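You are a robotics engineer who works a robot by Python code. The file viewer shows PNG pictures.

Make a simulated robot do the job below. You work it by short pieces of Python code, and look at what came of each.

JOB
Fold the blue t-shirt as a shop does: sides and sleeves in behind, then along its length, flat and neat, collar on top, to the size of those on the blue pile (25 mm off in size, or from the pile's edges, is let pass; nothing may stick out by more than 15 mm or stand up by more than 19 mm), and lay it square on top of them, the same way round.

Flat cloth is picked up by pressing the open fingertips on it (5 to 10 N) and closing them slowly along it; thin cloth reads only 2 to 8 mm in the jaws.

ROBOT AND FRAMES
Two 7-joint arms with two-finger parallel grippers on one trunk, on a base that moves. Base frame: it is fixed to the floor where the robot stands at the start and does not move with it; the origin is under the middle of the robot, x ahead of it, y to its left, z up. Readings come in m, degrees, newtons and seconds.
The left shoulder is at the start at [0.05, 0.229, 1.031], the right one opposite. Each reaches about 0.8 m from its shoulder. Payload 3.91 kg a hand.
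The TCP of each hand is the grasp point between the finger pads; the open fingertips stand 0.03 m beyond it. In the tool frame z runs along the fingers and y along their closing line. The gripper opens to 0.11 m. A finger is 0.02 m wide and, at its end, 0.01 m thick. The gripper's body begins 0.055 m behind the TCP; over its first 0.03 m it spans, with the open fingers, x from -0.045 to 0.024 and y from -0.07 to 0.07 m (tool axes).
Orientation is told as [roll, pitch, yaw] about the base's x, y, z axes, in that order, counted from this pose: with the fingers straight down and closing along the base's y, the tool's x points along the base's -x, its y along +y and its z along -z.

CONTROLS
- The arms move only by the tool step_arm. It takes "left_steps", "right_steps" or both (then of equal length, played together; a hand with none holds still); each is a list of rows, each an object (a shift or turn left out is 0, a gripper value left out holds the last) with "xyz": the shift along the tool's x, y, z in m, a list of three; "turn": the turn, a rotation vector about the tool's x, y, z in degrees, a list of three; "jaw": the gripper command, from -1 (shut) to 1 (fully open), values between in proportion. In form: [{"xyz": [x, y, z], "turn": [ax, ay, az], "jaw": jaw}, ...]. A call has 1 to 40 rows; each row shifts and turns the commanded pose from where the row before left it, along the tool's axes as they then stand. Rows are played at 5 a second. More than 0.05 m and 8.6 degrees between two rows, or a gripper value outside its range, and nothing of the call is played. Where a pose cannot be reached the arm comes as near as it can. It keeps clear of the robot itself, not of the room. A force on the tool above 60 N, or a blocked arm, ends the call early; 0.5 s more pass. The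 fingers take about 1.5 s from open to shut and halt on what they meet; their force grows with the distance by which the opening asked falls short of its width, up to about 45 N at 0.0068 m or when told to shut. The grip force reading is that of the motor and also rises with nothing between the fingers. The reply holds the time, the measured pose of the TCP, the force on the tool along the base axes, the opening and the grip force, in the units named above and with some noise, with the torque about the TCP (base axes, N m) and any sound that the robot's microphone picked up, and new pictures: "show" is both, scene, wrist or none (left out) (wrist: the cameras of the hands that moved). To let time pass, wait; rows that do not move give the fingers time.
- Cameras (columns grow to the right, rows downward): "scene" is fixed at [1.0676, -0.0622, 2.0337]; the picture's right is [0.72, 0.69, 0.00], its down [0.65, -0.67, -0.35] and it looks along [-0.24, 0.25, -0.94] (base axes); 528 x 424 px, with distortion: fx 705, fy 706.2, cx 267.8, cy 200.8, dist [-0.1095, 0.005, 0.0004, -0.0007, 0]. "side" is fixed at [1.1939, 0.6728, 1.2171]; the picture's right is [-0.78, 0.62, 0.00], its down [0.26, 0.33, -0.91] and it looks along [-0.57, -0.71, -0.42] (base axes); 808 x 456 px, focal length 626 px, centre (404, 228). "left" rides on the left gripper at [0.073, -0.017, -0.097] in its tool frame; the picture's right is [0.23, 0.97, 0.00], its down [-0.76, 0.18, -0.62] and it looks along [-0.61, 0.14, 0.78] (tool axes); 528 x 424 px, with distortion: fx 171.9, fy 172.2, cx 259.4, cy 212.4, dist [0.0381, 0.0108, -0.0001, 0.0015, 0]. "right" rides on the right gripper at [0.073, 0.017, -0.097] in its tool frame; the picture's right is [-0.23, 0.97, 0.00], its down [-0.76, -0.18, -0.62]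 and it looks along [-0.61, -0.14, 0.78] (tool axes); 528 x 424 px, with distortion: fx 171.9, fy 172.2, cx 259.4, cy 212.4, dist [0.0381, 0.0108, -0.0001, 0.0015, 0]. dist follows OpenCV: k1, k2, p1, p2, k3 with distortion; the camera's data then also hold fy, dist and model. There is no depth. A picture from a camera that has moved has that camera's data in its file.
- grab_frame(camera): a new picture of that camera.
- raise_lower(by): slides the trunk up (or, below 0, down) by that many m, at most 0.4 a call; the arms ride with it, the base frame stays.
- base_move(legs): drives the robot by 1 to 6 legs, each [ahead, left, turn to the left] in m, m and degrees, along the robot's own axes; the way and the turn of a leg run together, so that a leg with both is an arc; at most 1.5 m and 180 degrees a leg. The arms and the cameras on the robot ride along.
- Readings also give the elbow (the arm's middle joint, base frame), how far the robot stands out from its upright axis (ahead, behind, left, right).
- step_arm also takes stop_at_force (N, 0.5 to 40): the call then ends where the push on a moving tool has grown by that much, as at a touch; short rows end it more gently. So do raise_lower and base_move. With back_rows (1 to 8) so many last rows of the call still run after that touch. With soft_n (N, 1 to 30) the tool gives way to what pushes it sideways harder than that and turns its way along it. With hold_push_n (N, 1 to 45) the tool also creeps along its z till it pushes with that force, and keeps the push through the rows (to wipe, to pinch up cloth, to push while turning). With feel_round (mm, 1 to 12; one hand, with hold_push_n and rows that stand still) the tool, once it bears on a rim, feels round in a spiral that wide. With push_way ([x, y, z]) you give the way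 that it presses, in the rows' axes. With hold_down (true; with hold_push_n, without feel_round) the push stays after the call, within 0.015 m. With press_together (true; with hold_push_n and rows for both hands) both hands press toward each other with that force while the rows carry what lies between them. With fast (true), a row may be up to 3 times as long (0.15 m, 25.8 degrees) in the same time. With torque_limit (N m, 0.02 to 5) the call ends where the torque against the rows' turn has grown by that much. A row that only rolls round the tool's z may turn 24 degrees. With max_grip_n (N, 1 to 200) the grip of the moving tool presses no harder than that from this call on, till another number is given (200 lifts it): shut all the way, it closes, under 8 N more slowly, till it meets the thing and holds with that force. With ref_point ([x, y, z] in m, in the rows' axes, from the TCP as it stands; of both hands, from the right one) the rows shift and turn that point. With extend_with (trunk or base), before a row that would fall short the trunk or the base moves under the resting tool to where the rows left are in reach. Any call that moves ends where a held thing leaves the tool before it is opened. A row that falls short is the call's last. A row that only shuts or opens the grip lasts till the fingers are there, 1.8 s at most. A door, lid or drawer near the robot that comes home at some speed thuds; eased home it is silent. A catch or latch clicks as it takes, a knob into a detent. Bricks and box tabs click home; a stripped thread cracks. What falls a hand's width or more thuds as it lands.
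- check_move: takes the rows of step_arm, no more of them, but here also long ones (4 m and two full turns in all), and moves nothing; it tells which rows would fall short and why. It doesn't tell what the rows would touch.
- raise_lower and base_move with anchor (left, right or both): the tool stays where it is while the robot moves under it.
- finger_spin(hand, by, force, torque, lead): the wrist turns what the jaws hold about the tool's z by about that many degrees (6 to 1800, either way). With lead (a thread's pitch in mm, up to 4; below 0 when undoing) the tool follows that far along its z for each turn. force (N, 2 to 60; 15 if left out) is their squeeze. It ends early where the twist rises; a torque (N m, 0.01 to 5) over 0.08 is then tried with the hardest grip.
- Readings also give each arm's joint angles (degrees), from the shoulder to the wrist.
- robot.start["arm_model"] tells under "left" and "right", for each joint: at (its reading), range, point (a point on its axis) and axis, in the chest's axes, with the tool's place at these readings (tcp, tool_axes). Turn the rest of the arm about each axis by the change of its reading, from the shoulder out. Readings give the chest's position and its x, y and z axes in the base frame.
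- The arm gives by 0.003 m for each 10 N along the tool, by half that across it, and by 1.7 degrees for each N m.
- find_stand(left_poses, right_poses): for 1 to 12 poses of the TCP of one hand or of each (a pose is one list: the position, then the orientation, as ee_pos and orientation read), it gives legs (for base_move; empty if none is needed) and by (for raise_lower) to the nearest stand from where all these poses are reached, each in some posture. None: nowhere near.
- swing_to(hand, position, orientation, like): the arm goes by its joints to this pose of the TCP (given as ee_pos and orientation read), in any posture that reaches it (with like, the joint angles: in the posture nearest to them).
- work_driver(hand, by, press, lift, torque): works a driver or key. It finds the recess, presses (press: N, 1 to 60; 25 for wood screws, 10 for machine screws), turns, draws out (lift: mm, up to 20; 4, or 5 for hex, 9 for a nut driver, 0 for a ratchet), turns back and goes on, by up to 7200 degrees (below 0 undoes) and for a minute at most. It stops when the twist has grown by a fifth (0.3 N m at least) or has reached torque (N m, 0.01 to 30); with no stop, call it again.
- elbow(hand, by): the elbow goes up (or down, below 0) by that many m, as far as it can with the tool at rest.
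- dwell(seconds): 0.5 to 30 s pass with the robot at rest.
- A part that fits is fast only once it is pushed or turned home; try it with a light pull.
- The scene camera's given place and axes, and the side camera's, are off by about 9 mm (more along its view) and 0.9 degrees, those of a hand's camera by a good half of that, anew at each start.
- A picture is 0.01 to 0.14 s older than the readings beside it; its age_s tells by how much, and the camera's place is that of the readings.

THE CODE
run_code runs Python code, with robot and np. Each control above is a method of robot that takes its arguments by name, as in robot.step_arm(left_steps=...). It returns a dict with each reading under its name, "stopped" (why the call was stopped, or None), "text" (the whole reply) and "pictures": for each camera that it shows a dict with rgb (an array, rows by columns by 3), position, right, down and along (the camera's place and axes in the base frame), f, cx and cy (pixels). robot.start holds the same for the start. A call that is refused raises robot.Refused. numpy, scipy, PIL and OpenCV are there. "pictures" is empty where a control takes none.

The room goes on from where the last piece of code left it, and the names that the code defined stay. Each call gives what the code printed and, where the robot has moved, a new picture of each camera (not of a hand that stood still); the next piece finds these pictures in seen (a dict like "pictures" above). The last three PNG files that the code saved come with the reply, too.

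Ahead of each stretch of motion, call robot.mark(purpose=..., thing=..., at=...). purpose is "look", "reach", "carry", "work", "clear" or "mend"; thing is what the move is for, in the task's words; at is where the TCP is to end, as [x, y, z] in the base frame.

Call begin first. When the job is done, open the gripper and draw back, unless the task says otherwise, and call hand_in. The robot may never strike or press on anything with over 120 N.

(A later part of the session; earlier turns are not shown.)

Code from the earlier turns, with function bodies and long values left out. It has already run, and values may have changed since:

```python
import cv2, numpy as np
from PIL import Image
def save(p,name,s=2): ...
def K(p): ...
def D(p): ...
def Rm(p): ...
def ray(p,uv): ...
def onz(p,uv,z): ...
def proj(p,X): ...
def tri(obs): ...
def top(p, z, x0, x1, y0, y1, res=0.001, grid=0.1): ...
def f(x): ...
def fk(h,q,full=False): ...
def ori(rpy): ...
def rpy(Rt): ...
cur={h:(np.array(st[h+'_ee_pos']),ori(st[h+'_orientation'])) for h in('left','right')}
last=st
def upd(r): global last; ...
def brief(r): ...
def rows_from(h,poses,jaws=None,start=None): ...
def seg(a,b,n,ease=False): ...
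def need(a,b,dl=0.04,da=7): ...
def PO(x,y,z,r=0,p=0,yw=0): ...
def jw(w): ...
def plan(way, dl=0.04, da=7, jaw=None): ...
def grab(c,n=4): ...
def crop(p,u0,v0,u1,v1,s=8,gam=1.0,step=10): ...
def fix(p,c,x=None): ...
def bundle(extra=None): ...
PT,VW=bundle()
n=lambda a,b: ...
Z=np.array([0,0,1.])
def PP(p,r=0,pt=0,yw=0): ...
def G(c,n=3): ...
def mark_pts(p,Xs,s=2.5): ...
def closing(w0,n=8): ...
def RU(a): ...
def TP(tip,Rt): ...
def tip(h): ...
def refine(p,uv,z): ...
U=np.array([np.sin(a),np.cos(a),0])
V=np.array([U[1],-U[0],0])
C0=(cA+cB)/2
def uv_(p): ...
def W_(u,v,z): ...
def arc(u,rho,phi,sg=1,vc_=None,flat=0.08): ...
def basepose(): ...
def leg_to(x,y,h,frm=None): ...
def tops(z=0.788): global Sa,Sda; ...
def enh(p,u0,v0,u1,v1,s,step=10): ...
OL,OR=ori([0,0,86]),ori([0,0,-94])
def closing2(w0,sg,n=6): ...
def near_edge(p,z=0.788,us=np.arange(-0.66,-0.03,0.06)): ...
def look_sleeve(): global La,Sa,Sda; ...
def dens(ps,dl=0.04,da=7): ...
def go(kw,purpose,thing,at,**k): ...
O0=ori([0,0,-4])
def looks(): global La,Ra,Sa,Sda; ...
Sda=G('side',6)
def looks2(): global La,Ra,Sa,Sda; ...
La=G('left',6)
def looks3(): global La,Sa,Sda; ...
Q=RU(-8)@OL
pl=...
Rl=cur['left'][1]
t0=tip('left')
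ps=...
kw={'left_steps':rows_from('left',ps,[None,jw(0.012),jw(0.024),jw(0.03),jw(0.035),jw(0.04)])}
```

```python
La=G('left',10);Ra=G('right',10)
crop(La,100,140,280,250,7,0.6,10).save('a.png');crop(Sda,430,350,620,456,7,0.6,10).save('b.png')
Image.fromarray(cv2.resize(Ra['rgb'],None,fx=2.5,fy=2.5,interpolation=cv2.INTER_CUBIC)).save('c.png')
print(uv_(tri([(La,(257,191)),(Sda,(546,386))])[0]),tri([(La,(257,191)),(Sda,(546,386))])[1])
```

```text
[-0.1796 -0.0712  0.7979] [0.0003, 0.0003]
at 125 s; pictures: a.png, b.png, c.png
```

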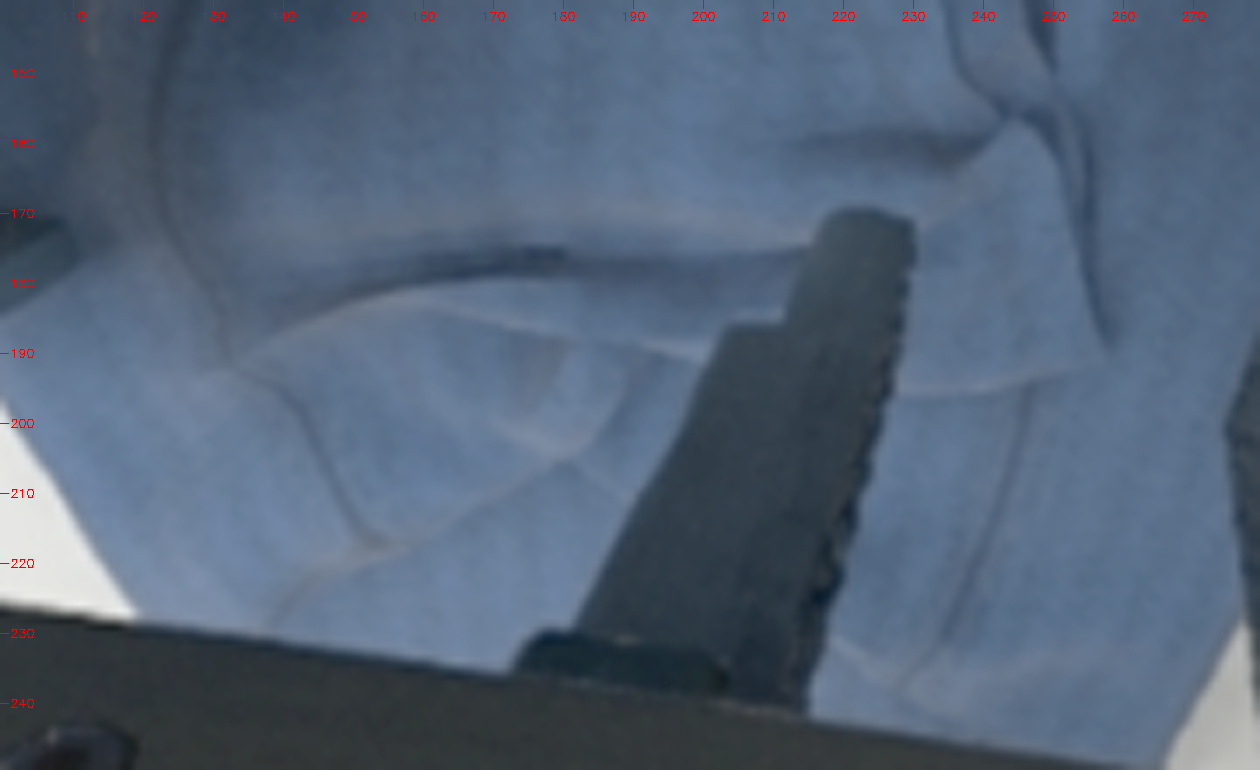

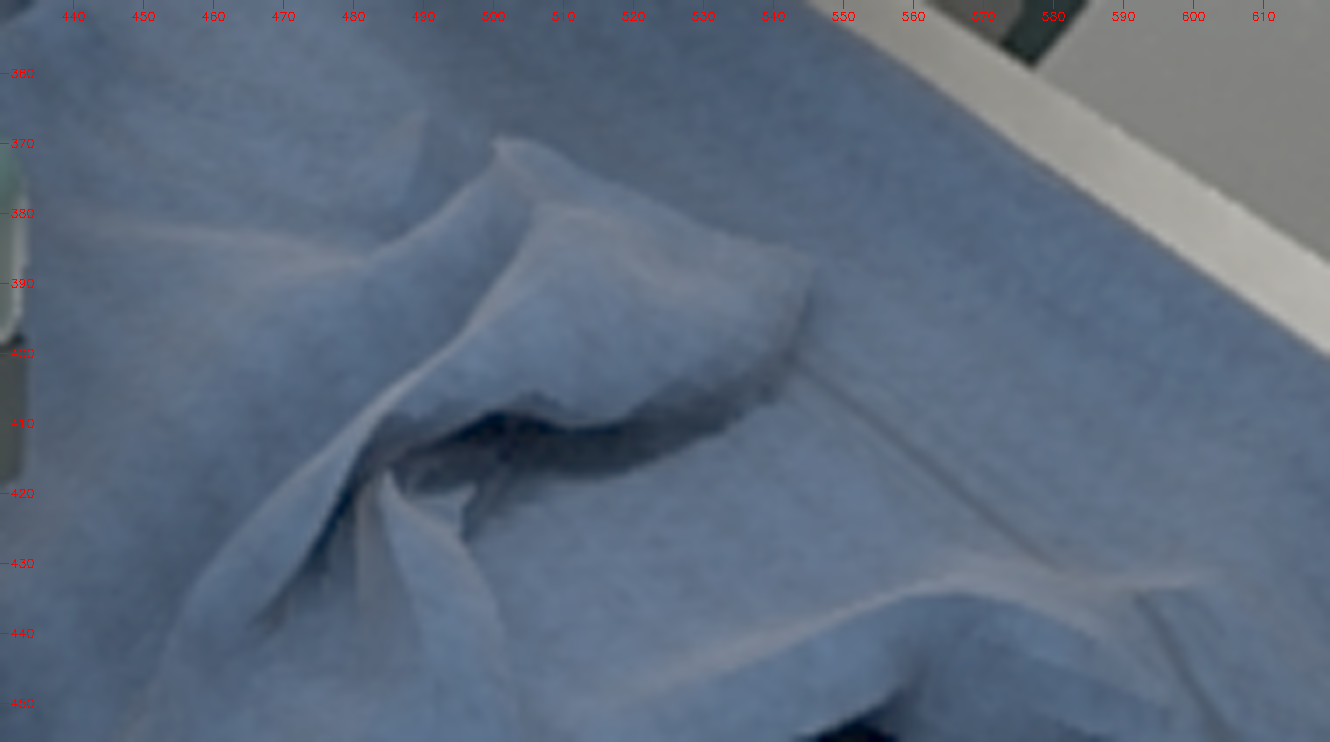

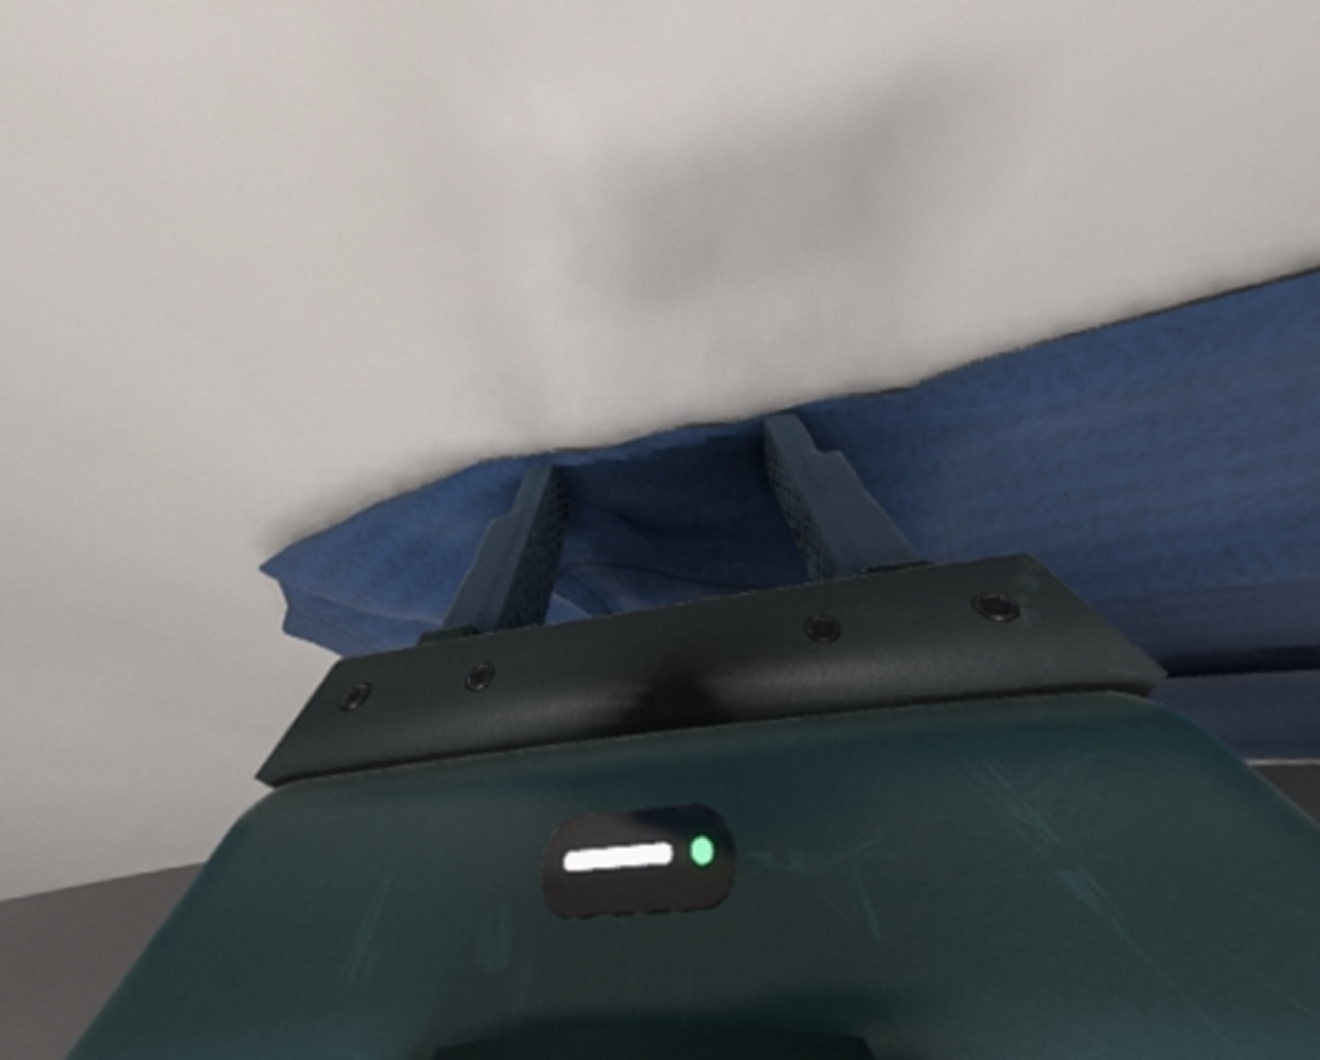

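```python
def epi(pa,ua,pb,zs=(0.79,0.80,0.81,0.82,0.83)):
    return [(z,tuple(proj(pb,onz(pa,ua,z))[0].round(0)),tuple(uv_(onz(pa,ua,z))[:2].round(3))) for z in zs]
for ua in [(245,156),(160,183),(180,205),(190,191),(152,217),(131,192),(200,191),(178,180)]:
    print(ua);
    for e in epi(La,ua,Sda): print('   ',e[0],[float(x) for x in e[1]],[float(x) for x in e[2]])
Sa=G('scene',10)
enh(Sa,275,130,425,260,8).save('a.png')
```

```text
(245, 156)
    0.79 [501.0, 380.0] [-0.221, -0.046]
    0.8 [500.0, 371.0] [-0.225, -0.046]
    0.81 [498.0, 362.0] [-0.228, -0.047]
    0.82 [496.0, 352.0] [-0.232, -0.047]
    0.83 [494.0, 343.0] [-0.236, -0.047]
(160, 183)
    0.79 [462.0, 457.0] [-0.157, 0.06]
    0.8 [462.0, 442.0] [-0.164, 0.055]
    0.81 [462.0, 427.0] [-0.171, 0.05]
    0.82 [462.0, 413.0] [-0.178, 0.045]
    0.83 [462.0, 398.0] [-0.184, 0.04]
(180, 205)
    0.79 [505.0, 468.0] [-0.125, 0.036]
    0.8 [503.0, 452.0] [-0.133, 0.032]
    0.81 [501.0, 436.0] [-0.141, 0.028]
    0.82 [498.0, 421.0] [-0.15, 0.024]
    0.83 [496.0, 406.0] [-0.158, 0.02]
(190, 191)
    0.79 [496.0, 442.0] [-0.153, 0.021]
    0.8 [495.0, 428.0] [-0.16, 0.018]
    0.81 [493.0, 415.0] [-0.167, 0.015]
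    0.82 [491.0, 401.0] [-0.174, 0.011]
    0.83 [490.0, 388.0] [-0.181, 0.008]
(152, 217)
    0.79 [494.0, 516.0] [-0.09, 0.08]
    0.8 [492.0, 496.0] [-0.1, 0.074]
    0.81 [491.0, 476.0] [-0.11, 0.068]
    0.82 [489.0, 457.0] [-0.12, 0.062]
    0.83 [487.0, 439.0] [-0.13, 0.056]
(131, 192)
    0.79 [443.0, 494.0] [-0.132, 0.101]
    0.8 [444.0, 476.0] [-0.14, 0.094]
    0.81 [445.0, 458.0] [-0.148, 0.087]
    0.82 [446.0, 441.0] [-0.156, 0.08]
    0.83 [447.0, 424.0] [-0.164, 0.073]
(200, 191)
    0.79 [505.0, 434.0] [-0.157, 0.007]
    0.8 [503.0, 421.0] [-0.163, 0.005]
    0.81 [501.0, 408.0] [-0.17, 0.002]
    0.82 [498.0, 395.0] [-0.177, -0.0]
    0.83 [496.0, 382.0] [-0.184, -0.003]
(178, 180)
    0.79 [475.0, 440.0] [-0.167, 0.036]
    0.8 [474.0, 426.0] [-0.174, 0.032]
    0.81 [473.0, 413.0] [-0.18, 0.028]
    0.82 [473.0, 399.0] [-0.186, 0.024]
    0.83 [472.0, 386.0] [-0.193, 0.02]
at 125 s; pictures: a.png
```

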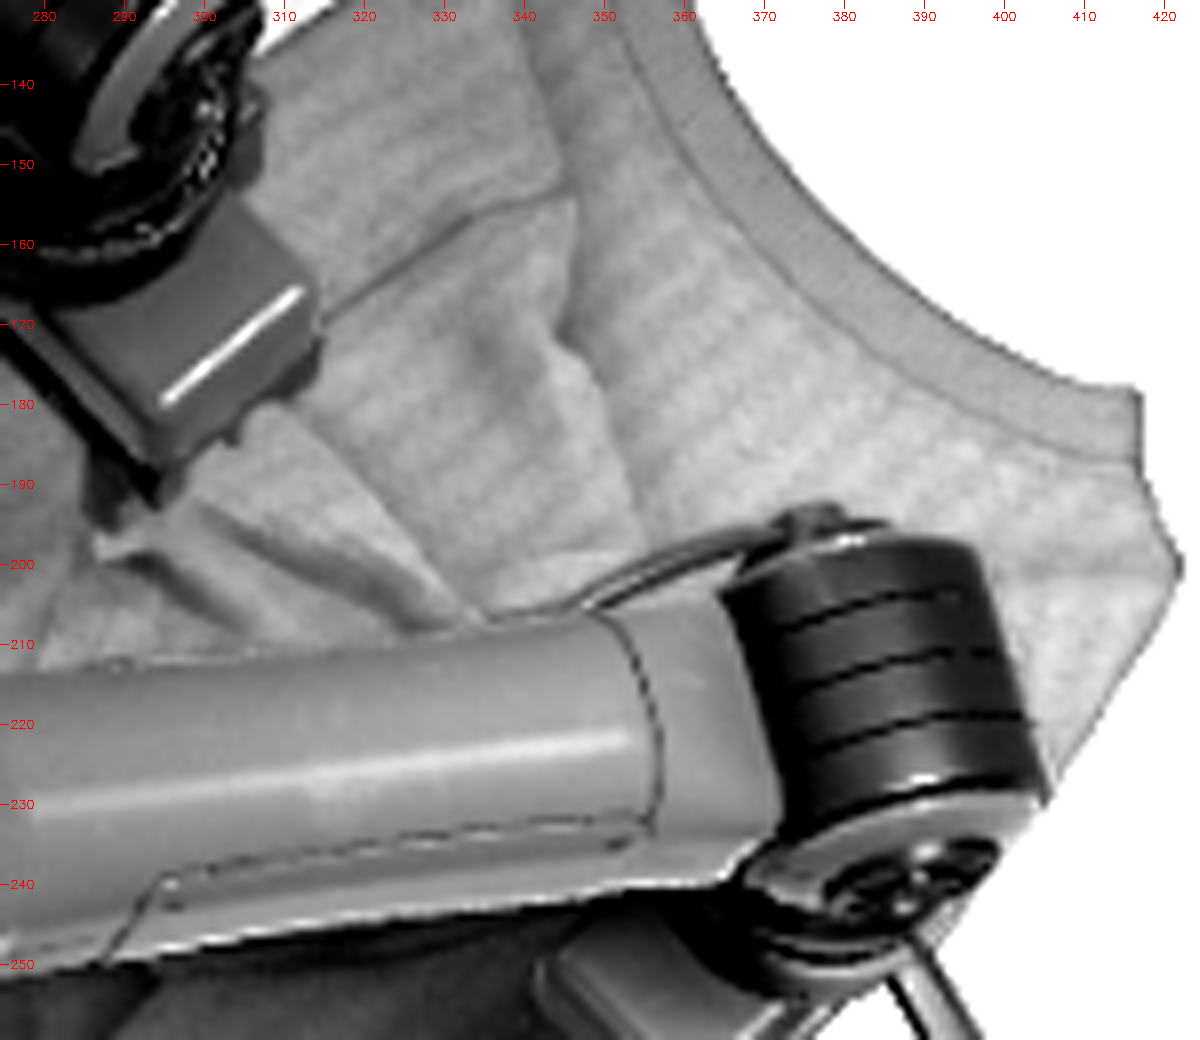

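```python
print(PT)
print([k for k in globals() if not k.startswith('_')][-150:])
for nm,ua,z in [('cuff bottom',(218,76),0.797),('armpit',(160,72),0.795),('near cuff bottom?',(174,27),0.79),('cuff mid',(245,156),0.80)]:
    print(nm,uv_(onz(La,ua,z)))
for nm,ua,z in [('near shoulder',(346,153),0.793),('far corner',(422,200),0.788),('near top edge',(355,197),0.793)]:
    print(nm,uv_(onz(Sa,ua,z)))
S0=fix(dict(robot.start['pictures']['scene']),'scene')
def topuv(p,z,u0,u1,v0,v1,res=0.0008,grid=0.05):
    us=np.arange(u1,u0,-res);vs=np.arange(v1,v0,-res)
    Vv,Uu=np.meshgrid(vs,us,indexing='ij')
    P=C0[None,:]+Uu.ravel()[:,None]*U+Vv.ravel()[:,None]*V+Z*z
    q=proj(p,P).astype(np.float32).reshape(Uu.shape+(2,))
    im=cv2.remap(np.ascontiguousarray(p['rgb']),q[...,0],q[...,1],cv2.INTER_CUBIC)
    im=((im/255.)**0.65*255).astype(np.uint8)
    ov=im.copy()
    for v in np.arange(np.ceil(v0/grid)*grid,v1,grid):
        r=int(round((v1-v)/res));cv2.line(ov,(0,r),(im.shape[1],r),(255,255,0),1)
    for u in np.arange(np.ceil(u0/grid)*grid,u1,grid):
        c=int(round((u1-u)/res));cv2.line(ov,(c,0),(c,im.shape[0]),(255,255,0),1)
    im=cv2.addWeighted(im,0.8,ov,0.2,0)
    for v in np.arange(np.ceil(v0/grid)*grid,v1,grid):
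        r=int(round((v1-v)/res));cv2.putText(im,'%.2f'%v,(2,r-2),0,0.4,(255,60,60),1)
    for u in np.arange(np.ceil(u0/grid)*grid,u1,grid):
        c=int(round((u1-u)/res));cv2.putText(im,'%.2f'%u,(c+2,12),0,0.4,(255,60,60),1)
    return Image.fromarray(im)
topuv(S0,0.785,-0.75,0.05,-0.45,0.45,0.0009).save('a.png')
topuv(La,0.797,-0.42,0.02,-0.16,0.18,0.0004).save('b.png')
```

```text
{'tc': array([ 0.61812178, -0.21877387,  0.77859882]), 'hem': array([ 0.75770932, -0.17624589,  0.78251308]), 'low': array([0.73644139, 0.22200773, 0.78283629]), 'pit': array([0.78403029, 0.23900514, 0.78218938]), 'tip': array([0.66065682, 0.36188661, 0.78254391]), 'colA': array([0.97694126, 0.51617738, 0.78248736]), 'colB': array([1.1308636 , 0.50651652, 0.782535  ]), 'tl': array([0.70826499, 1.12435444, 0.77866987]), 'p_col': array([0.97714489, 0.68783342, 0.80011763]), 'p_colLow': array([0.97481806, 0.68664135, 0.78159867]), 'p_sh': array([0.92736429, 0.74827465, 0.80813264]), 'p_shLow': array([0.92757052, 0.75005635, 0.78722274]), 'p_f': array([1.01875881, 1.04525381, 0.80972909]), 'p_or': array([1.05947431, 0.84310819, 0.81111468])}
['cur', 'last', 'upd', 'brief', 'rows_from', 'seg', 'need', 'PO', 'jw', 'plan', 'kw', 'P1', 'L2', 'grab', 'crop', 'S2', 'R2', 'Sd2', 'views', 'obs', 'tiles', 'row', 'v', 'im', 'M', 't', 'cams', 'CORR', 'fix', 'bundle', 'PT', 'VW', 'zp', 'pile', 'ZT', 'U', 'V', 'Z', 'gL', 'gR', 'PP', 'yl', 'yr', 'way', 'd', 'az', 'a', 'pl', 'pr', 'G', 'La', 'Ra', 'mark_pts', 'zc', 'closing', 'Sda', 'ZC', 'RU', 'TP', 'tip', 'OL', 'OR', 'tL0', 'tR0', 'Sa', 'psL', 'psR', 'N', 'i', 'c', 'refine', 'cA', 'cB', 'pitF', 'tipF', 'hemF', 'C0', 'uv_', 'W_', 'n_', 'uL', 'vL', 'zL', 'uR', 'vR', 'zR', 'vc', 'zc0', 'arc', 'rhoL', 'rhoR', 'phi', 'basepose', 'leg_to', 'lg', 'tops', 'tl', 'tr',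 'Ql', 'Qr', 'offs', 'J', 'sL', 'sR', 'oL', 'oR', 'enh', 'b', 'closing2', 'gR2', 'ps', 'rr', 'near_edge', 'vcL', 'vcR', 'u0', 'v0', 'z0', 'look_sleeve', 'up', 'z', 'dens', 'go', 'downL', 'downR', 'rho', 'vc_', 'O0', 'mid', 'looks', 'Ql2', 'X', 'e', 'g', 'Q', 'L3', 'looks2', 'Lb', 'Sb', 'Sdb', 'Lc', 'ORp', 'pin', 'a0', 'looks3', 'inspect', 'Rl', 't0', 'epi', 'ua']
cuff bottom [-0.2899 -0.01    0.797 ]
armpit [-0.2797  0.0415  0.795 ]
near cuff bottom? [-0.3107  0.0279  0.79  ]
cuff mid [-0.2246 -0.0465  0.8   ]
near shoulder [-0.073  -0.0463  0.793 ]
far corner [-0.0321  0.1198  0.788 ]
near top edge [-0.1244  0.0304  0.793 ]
at 125 s; pictures: a.png, b.png
```

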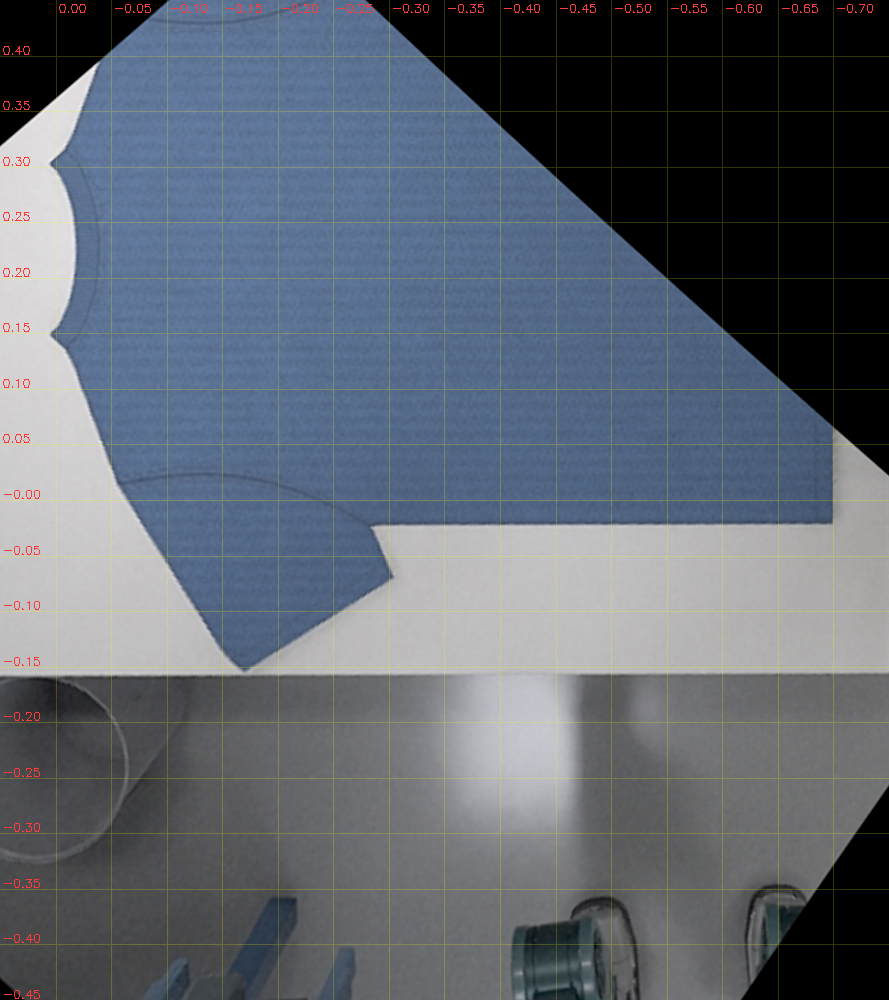

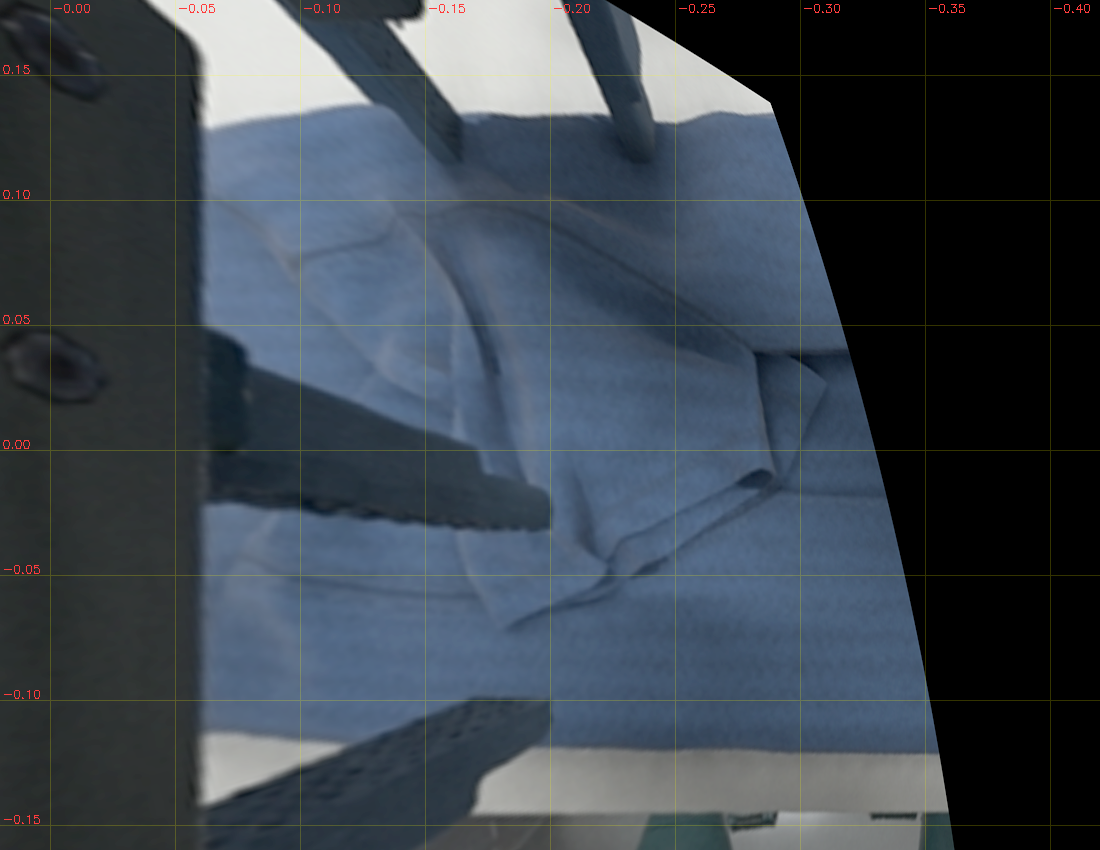

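```python
Qm=RU(-20)@O0
tg=W_(-0.132,0.038,0.7975)
ps=[TP(tg-Qm[:,2]*0.045,Qm),TP(tg-Qm[:,2]*0.02,Qm),TP(tg-Qm[:,2]*0.008,Qm)]
kw=dens({'left':ps},0.03,8)
print(len(kw['left_steps']))
r=go(kw,'mend','blue t-shirt sleeve',ps[-1][0])
if r:
    La=G('left',8);Sda=G('side',6);Sa=G('scene',6)
    crop(La,130,60,390,260,5,0.6,20).save('a.png');crop(Sda,430,350,620,456,7,0.6,10).save('b.png');print(uv_(tip('left')))
```

```text
14
stopped None t 129.1 base [0.4228, 0.218, -0.1] chest [0.4232, 0.2163, 1.0285]
  left [0.8424, 0.3863, 0.8335] [0.2, -19.9, -3.8] F [-0.2, -0.1, 0.1] w 0.0405 gf 0.0 q [108.8, 48.4, -114.5, 126.7, -106.3, 69.3, -102.2]
  right [0.9426, 0.3138, 0.8189] [0.1, -0.1, 176.1] F [0.0, -0.9, 4.8] w 0.0699 gf 0.1 q [101.4, -14.6, -119.0, 48.5, -59.7, 75.0, 59.9]
[-0.1319  0.0343  0.8053]
at 129 s; pictures: scene, left, side, a.png, b.png
```

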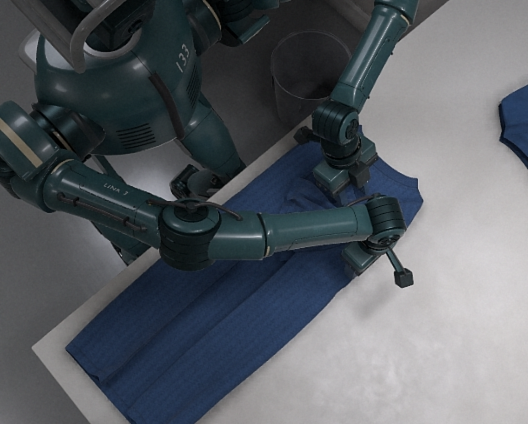

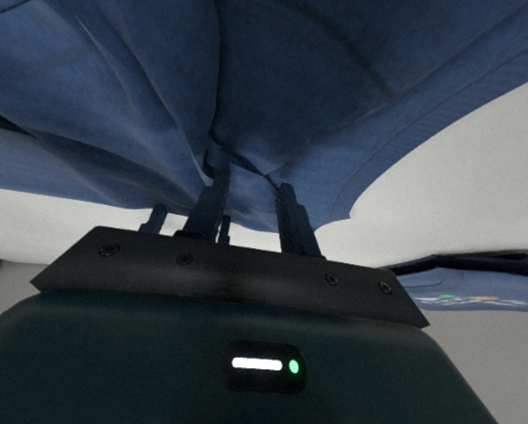

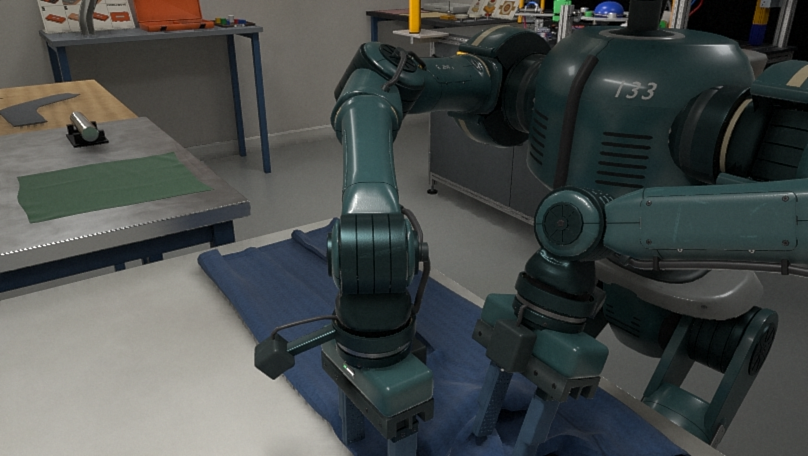

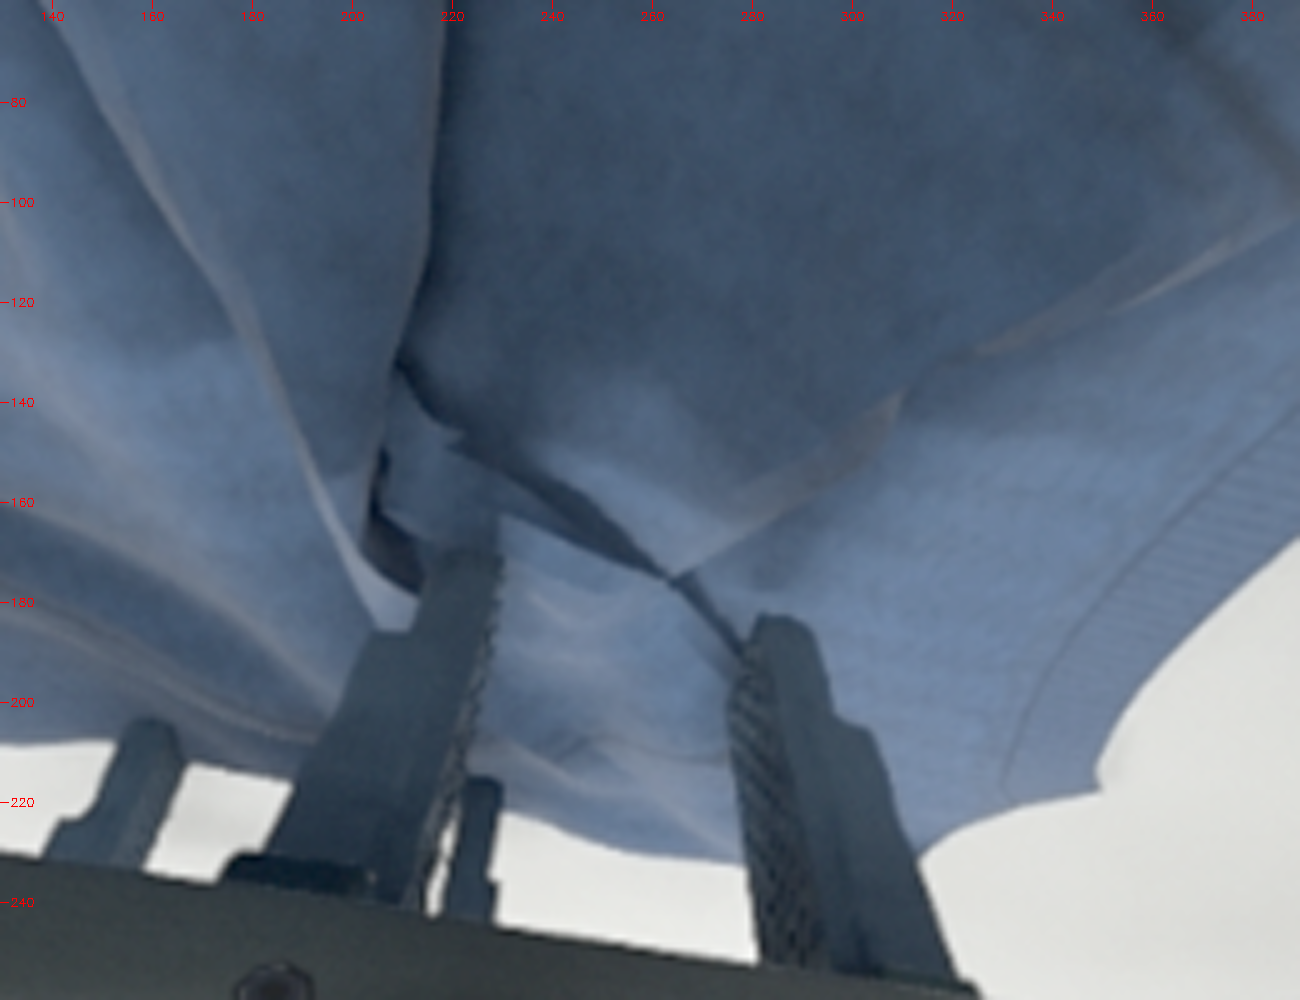

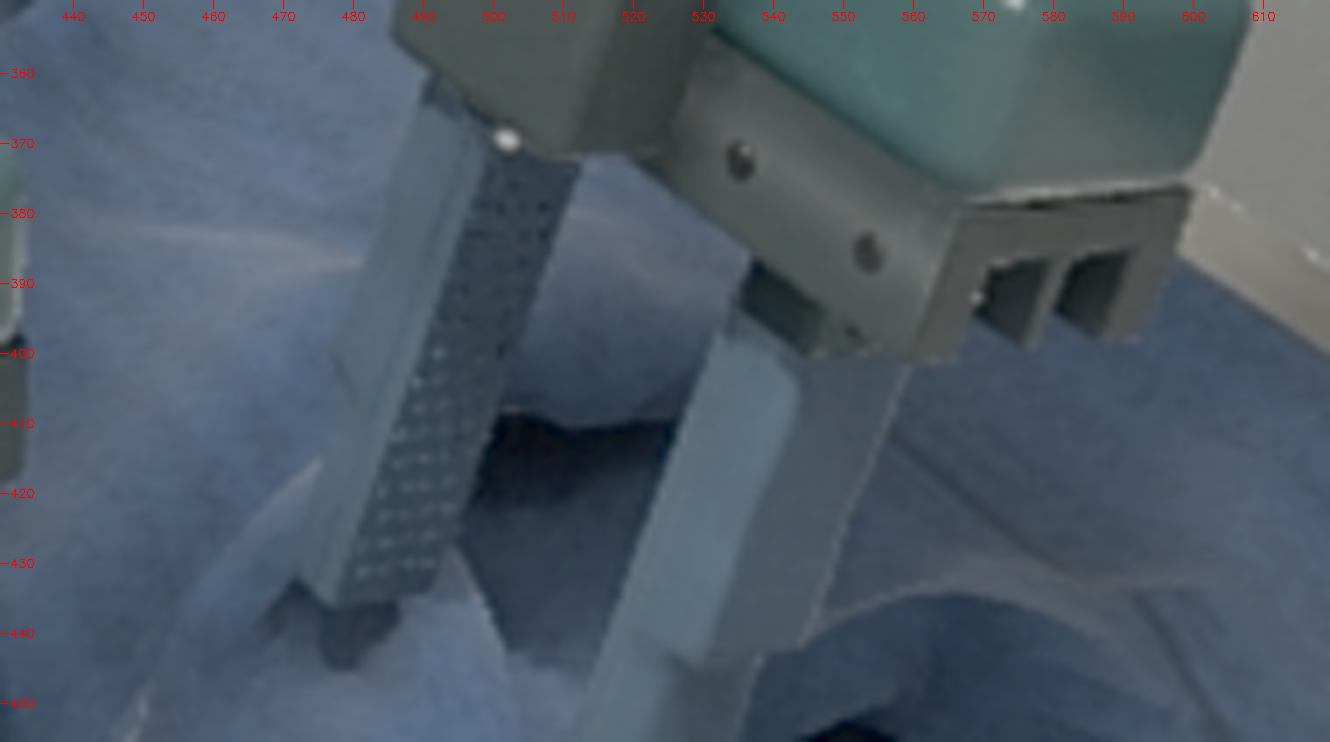

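```python
t0=tip('left');tg=W_(-0.130,0.040,0.7955)
ps=[TP(t0+(tg-t0)*f,Qm) for f in (0.5,0.8,1.0)]
r=go({'left_steps':rows_from('left',ps)},'mend','blue t-shirt sleeve',ps[-1][0],stop_at_force=1.5)
print(uv_(tip('left')))
r=upd(robot.step_arm(left_steps=closing(0.04,6),max_grip_n=40));brief(r)
La=G('left',8);Sda=G('side',6)
crop(La,130,60,390,260,5,0.6,20).save('a.png');crop(Sda,430,350,620,456,7,0.6,10).save('b.png');print(uv_(tip('left')))
```

```text
stopped None t 130.2 base [0.4228, 0.218, -0.1] chest [0.4232, 0.2165, 1.0301]
  left [0.8484, 0.3882, 0.8237] [-0.3, -19.9, -4.0] F [-0.4, -0.2, 0.3] w 0.0405 gf 0.1 q [108.0, 48.2, -116.3, 125.3, -107.6, 66.9, -103.0]
  right [0.9426, 0.3138, 0.8188] [0.1, -0.1, 176.1] F [-0.1, -1.0, 5.0] w 0.0699 gf 0.0 q [101.2, -14.6, -119.1, 48.4, -59.7, 74.8, 59.9]
[-0.1299  0.0402  0.7955]
stopped None t 132.2 base [0.4228, 0.218, -0.1] chest [0.4232, 0.2165, 1.0301]
  left [0.8484, 0.388, 0.8244] [-0.2, -20.1, -4.1] F [-0.2, -0.1, 0.2] w 0.0018 gf 44.8 q [108.1, 48.2, -116.3, 125.5, -107.8, 67.0, -102.9]
  right [0.9426, 0.3139, 0.8188] [0.1, -0.1, 176.1] F [-0.1, -1.0, 4.9] w 0.0699 gf 0.2 q [101.2, -14.6, -119.1, 48.4, -59.7, 74.8, 59.9]
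[-0.13    0.0403  0.7962]
at 132 s; pictures: scene, left, side, a.png, b.png
```

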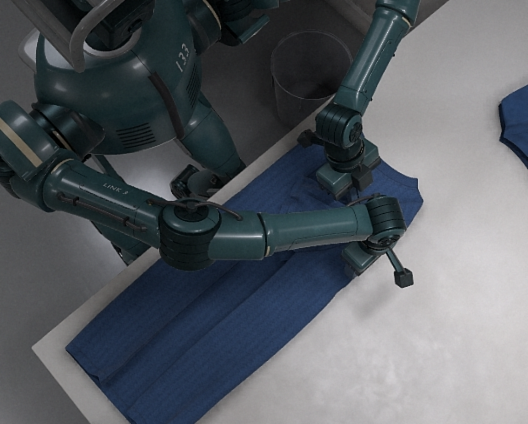

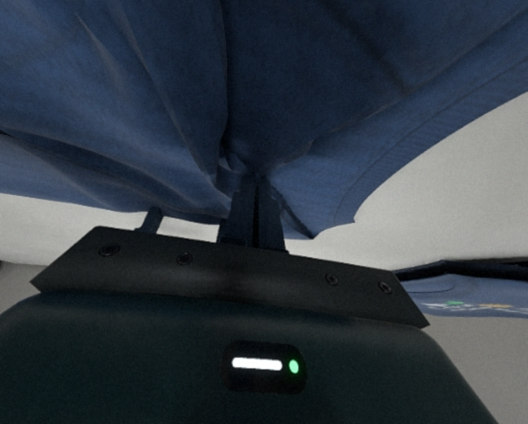

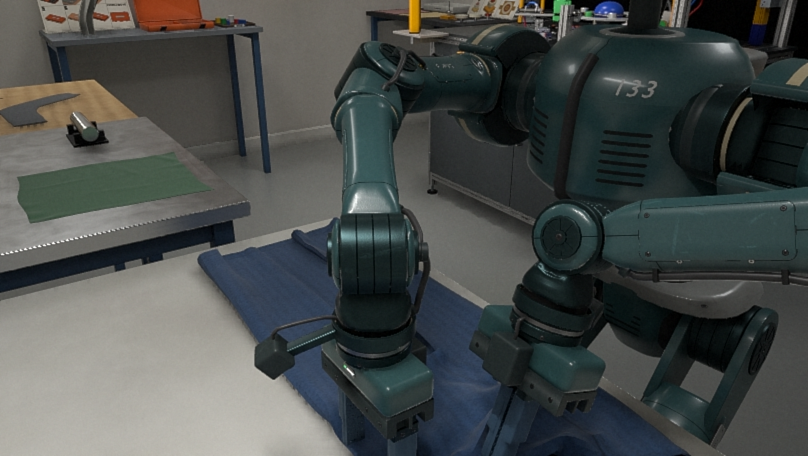

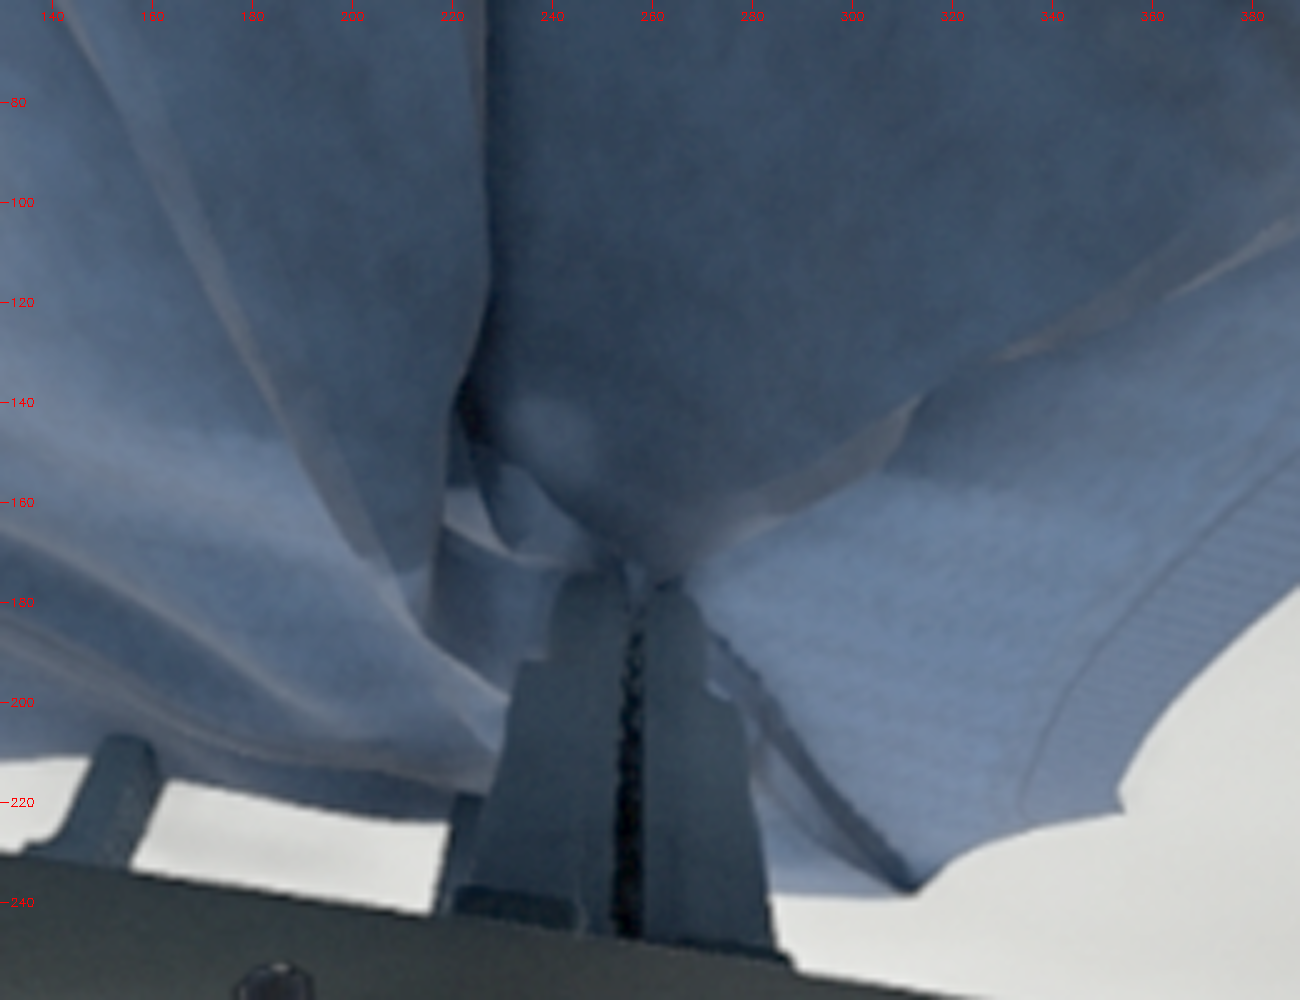

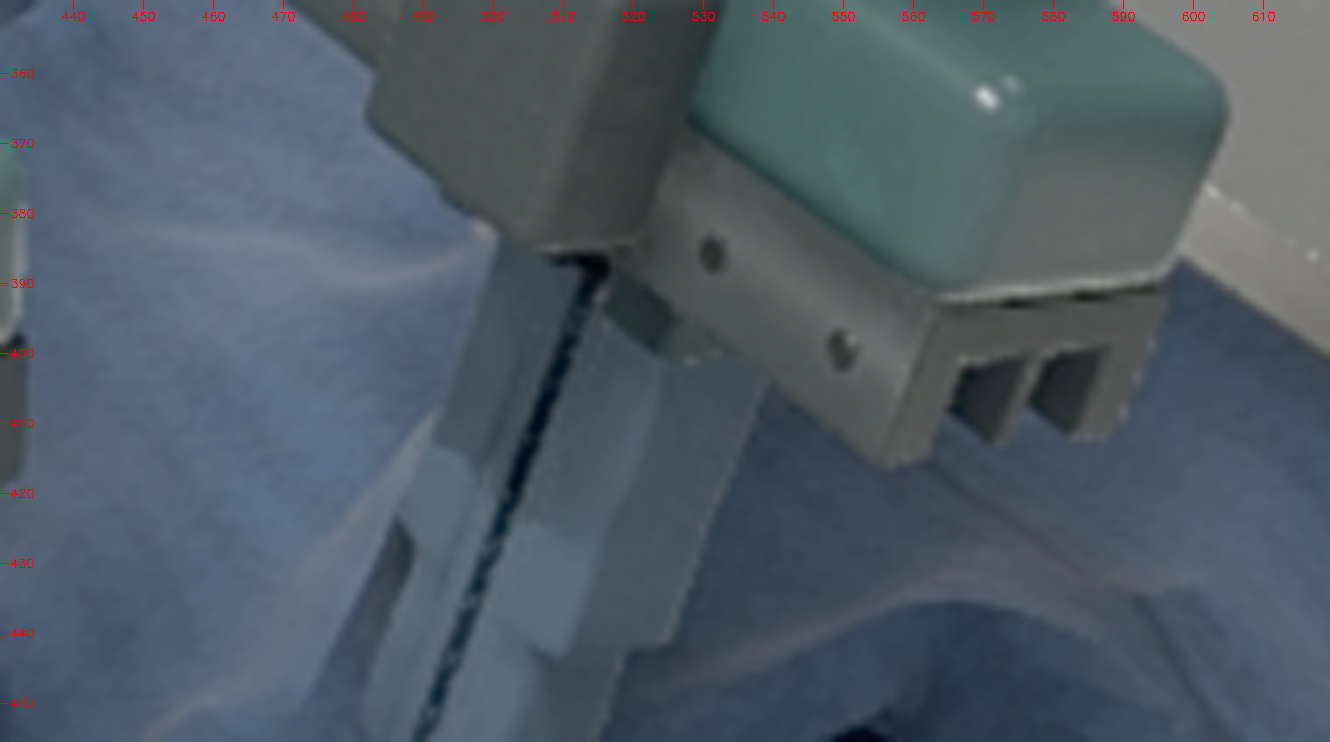

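```python
ps=[TP(W_(u,v,z),Qm) for u,v,z in [(-0.126,0.040,0.803),(-0.116,0.039,0.806),(-0.105,0.038,0.806),(-0.095,0.037,0.804)]]
r=go({'left_steps':rows_from('left',ps)},'mend','blue t-shirt sleeve',ps[-1][0],stop_at_force=3)
La=G('left',8);Sda=G('side',6)
crop(La,40,0,390,260,4,0.6,20).save('a.png');crop(Sda,430,350,620,456,7,0.6,10).save('b.png');print(uv_(tip('left')))
```

```text
stopped None t 134.3 base [0.4228, 0.218, -0.1] chest [0.4233, 0.2165, 1.0301]
  left [0.848, 0.423, 0.8312] [-0.3, -20.1, -4.1] F [0.7, -1.6, -0.1] w 0.0018 gf 44.8 q [109.6, 55.6, -116.8, 126.5, -106.6, 67.0, -109.8]
  right [0.9424, 0.3141, 0.8188] [0.1, -0.1, 176.1] F [-0.2, -0.1, 5.0] w 0.0699 gf 0.0 q [101.2, -14.6, -119.1, 48.4, -59.7, 74.8, 59.9]
[-0.0952  0.0374  0.803 ]
at 134 s; pictures: scene, left, side, a.png, b.png
```

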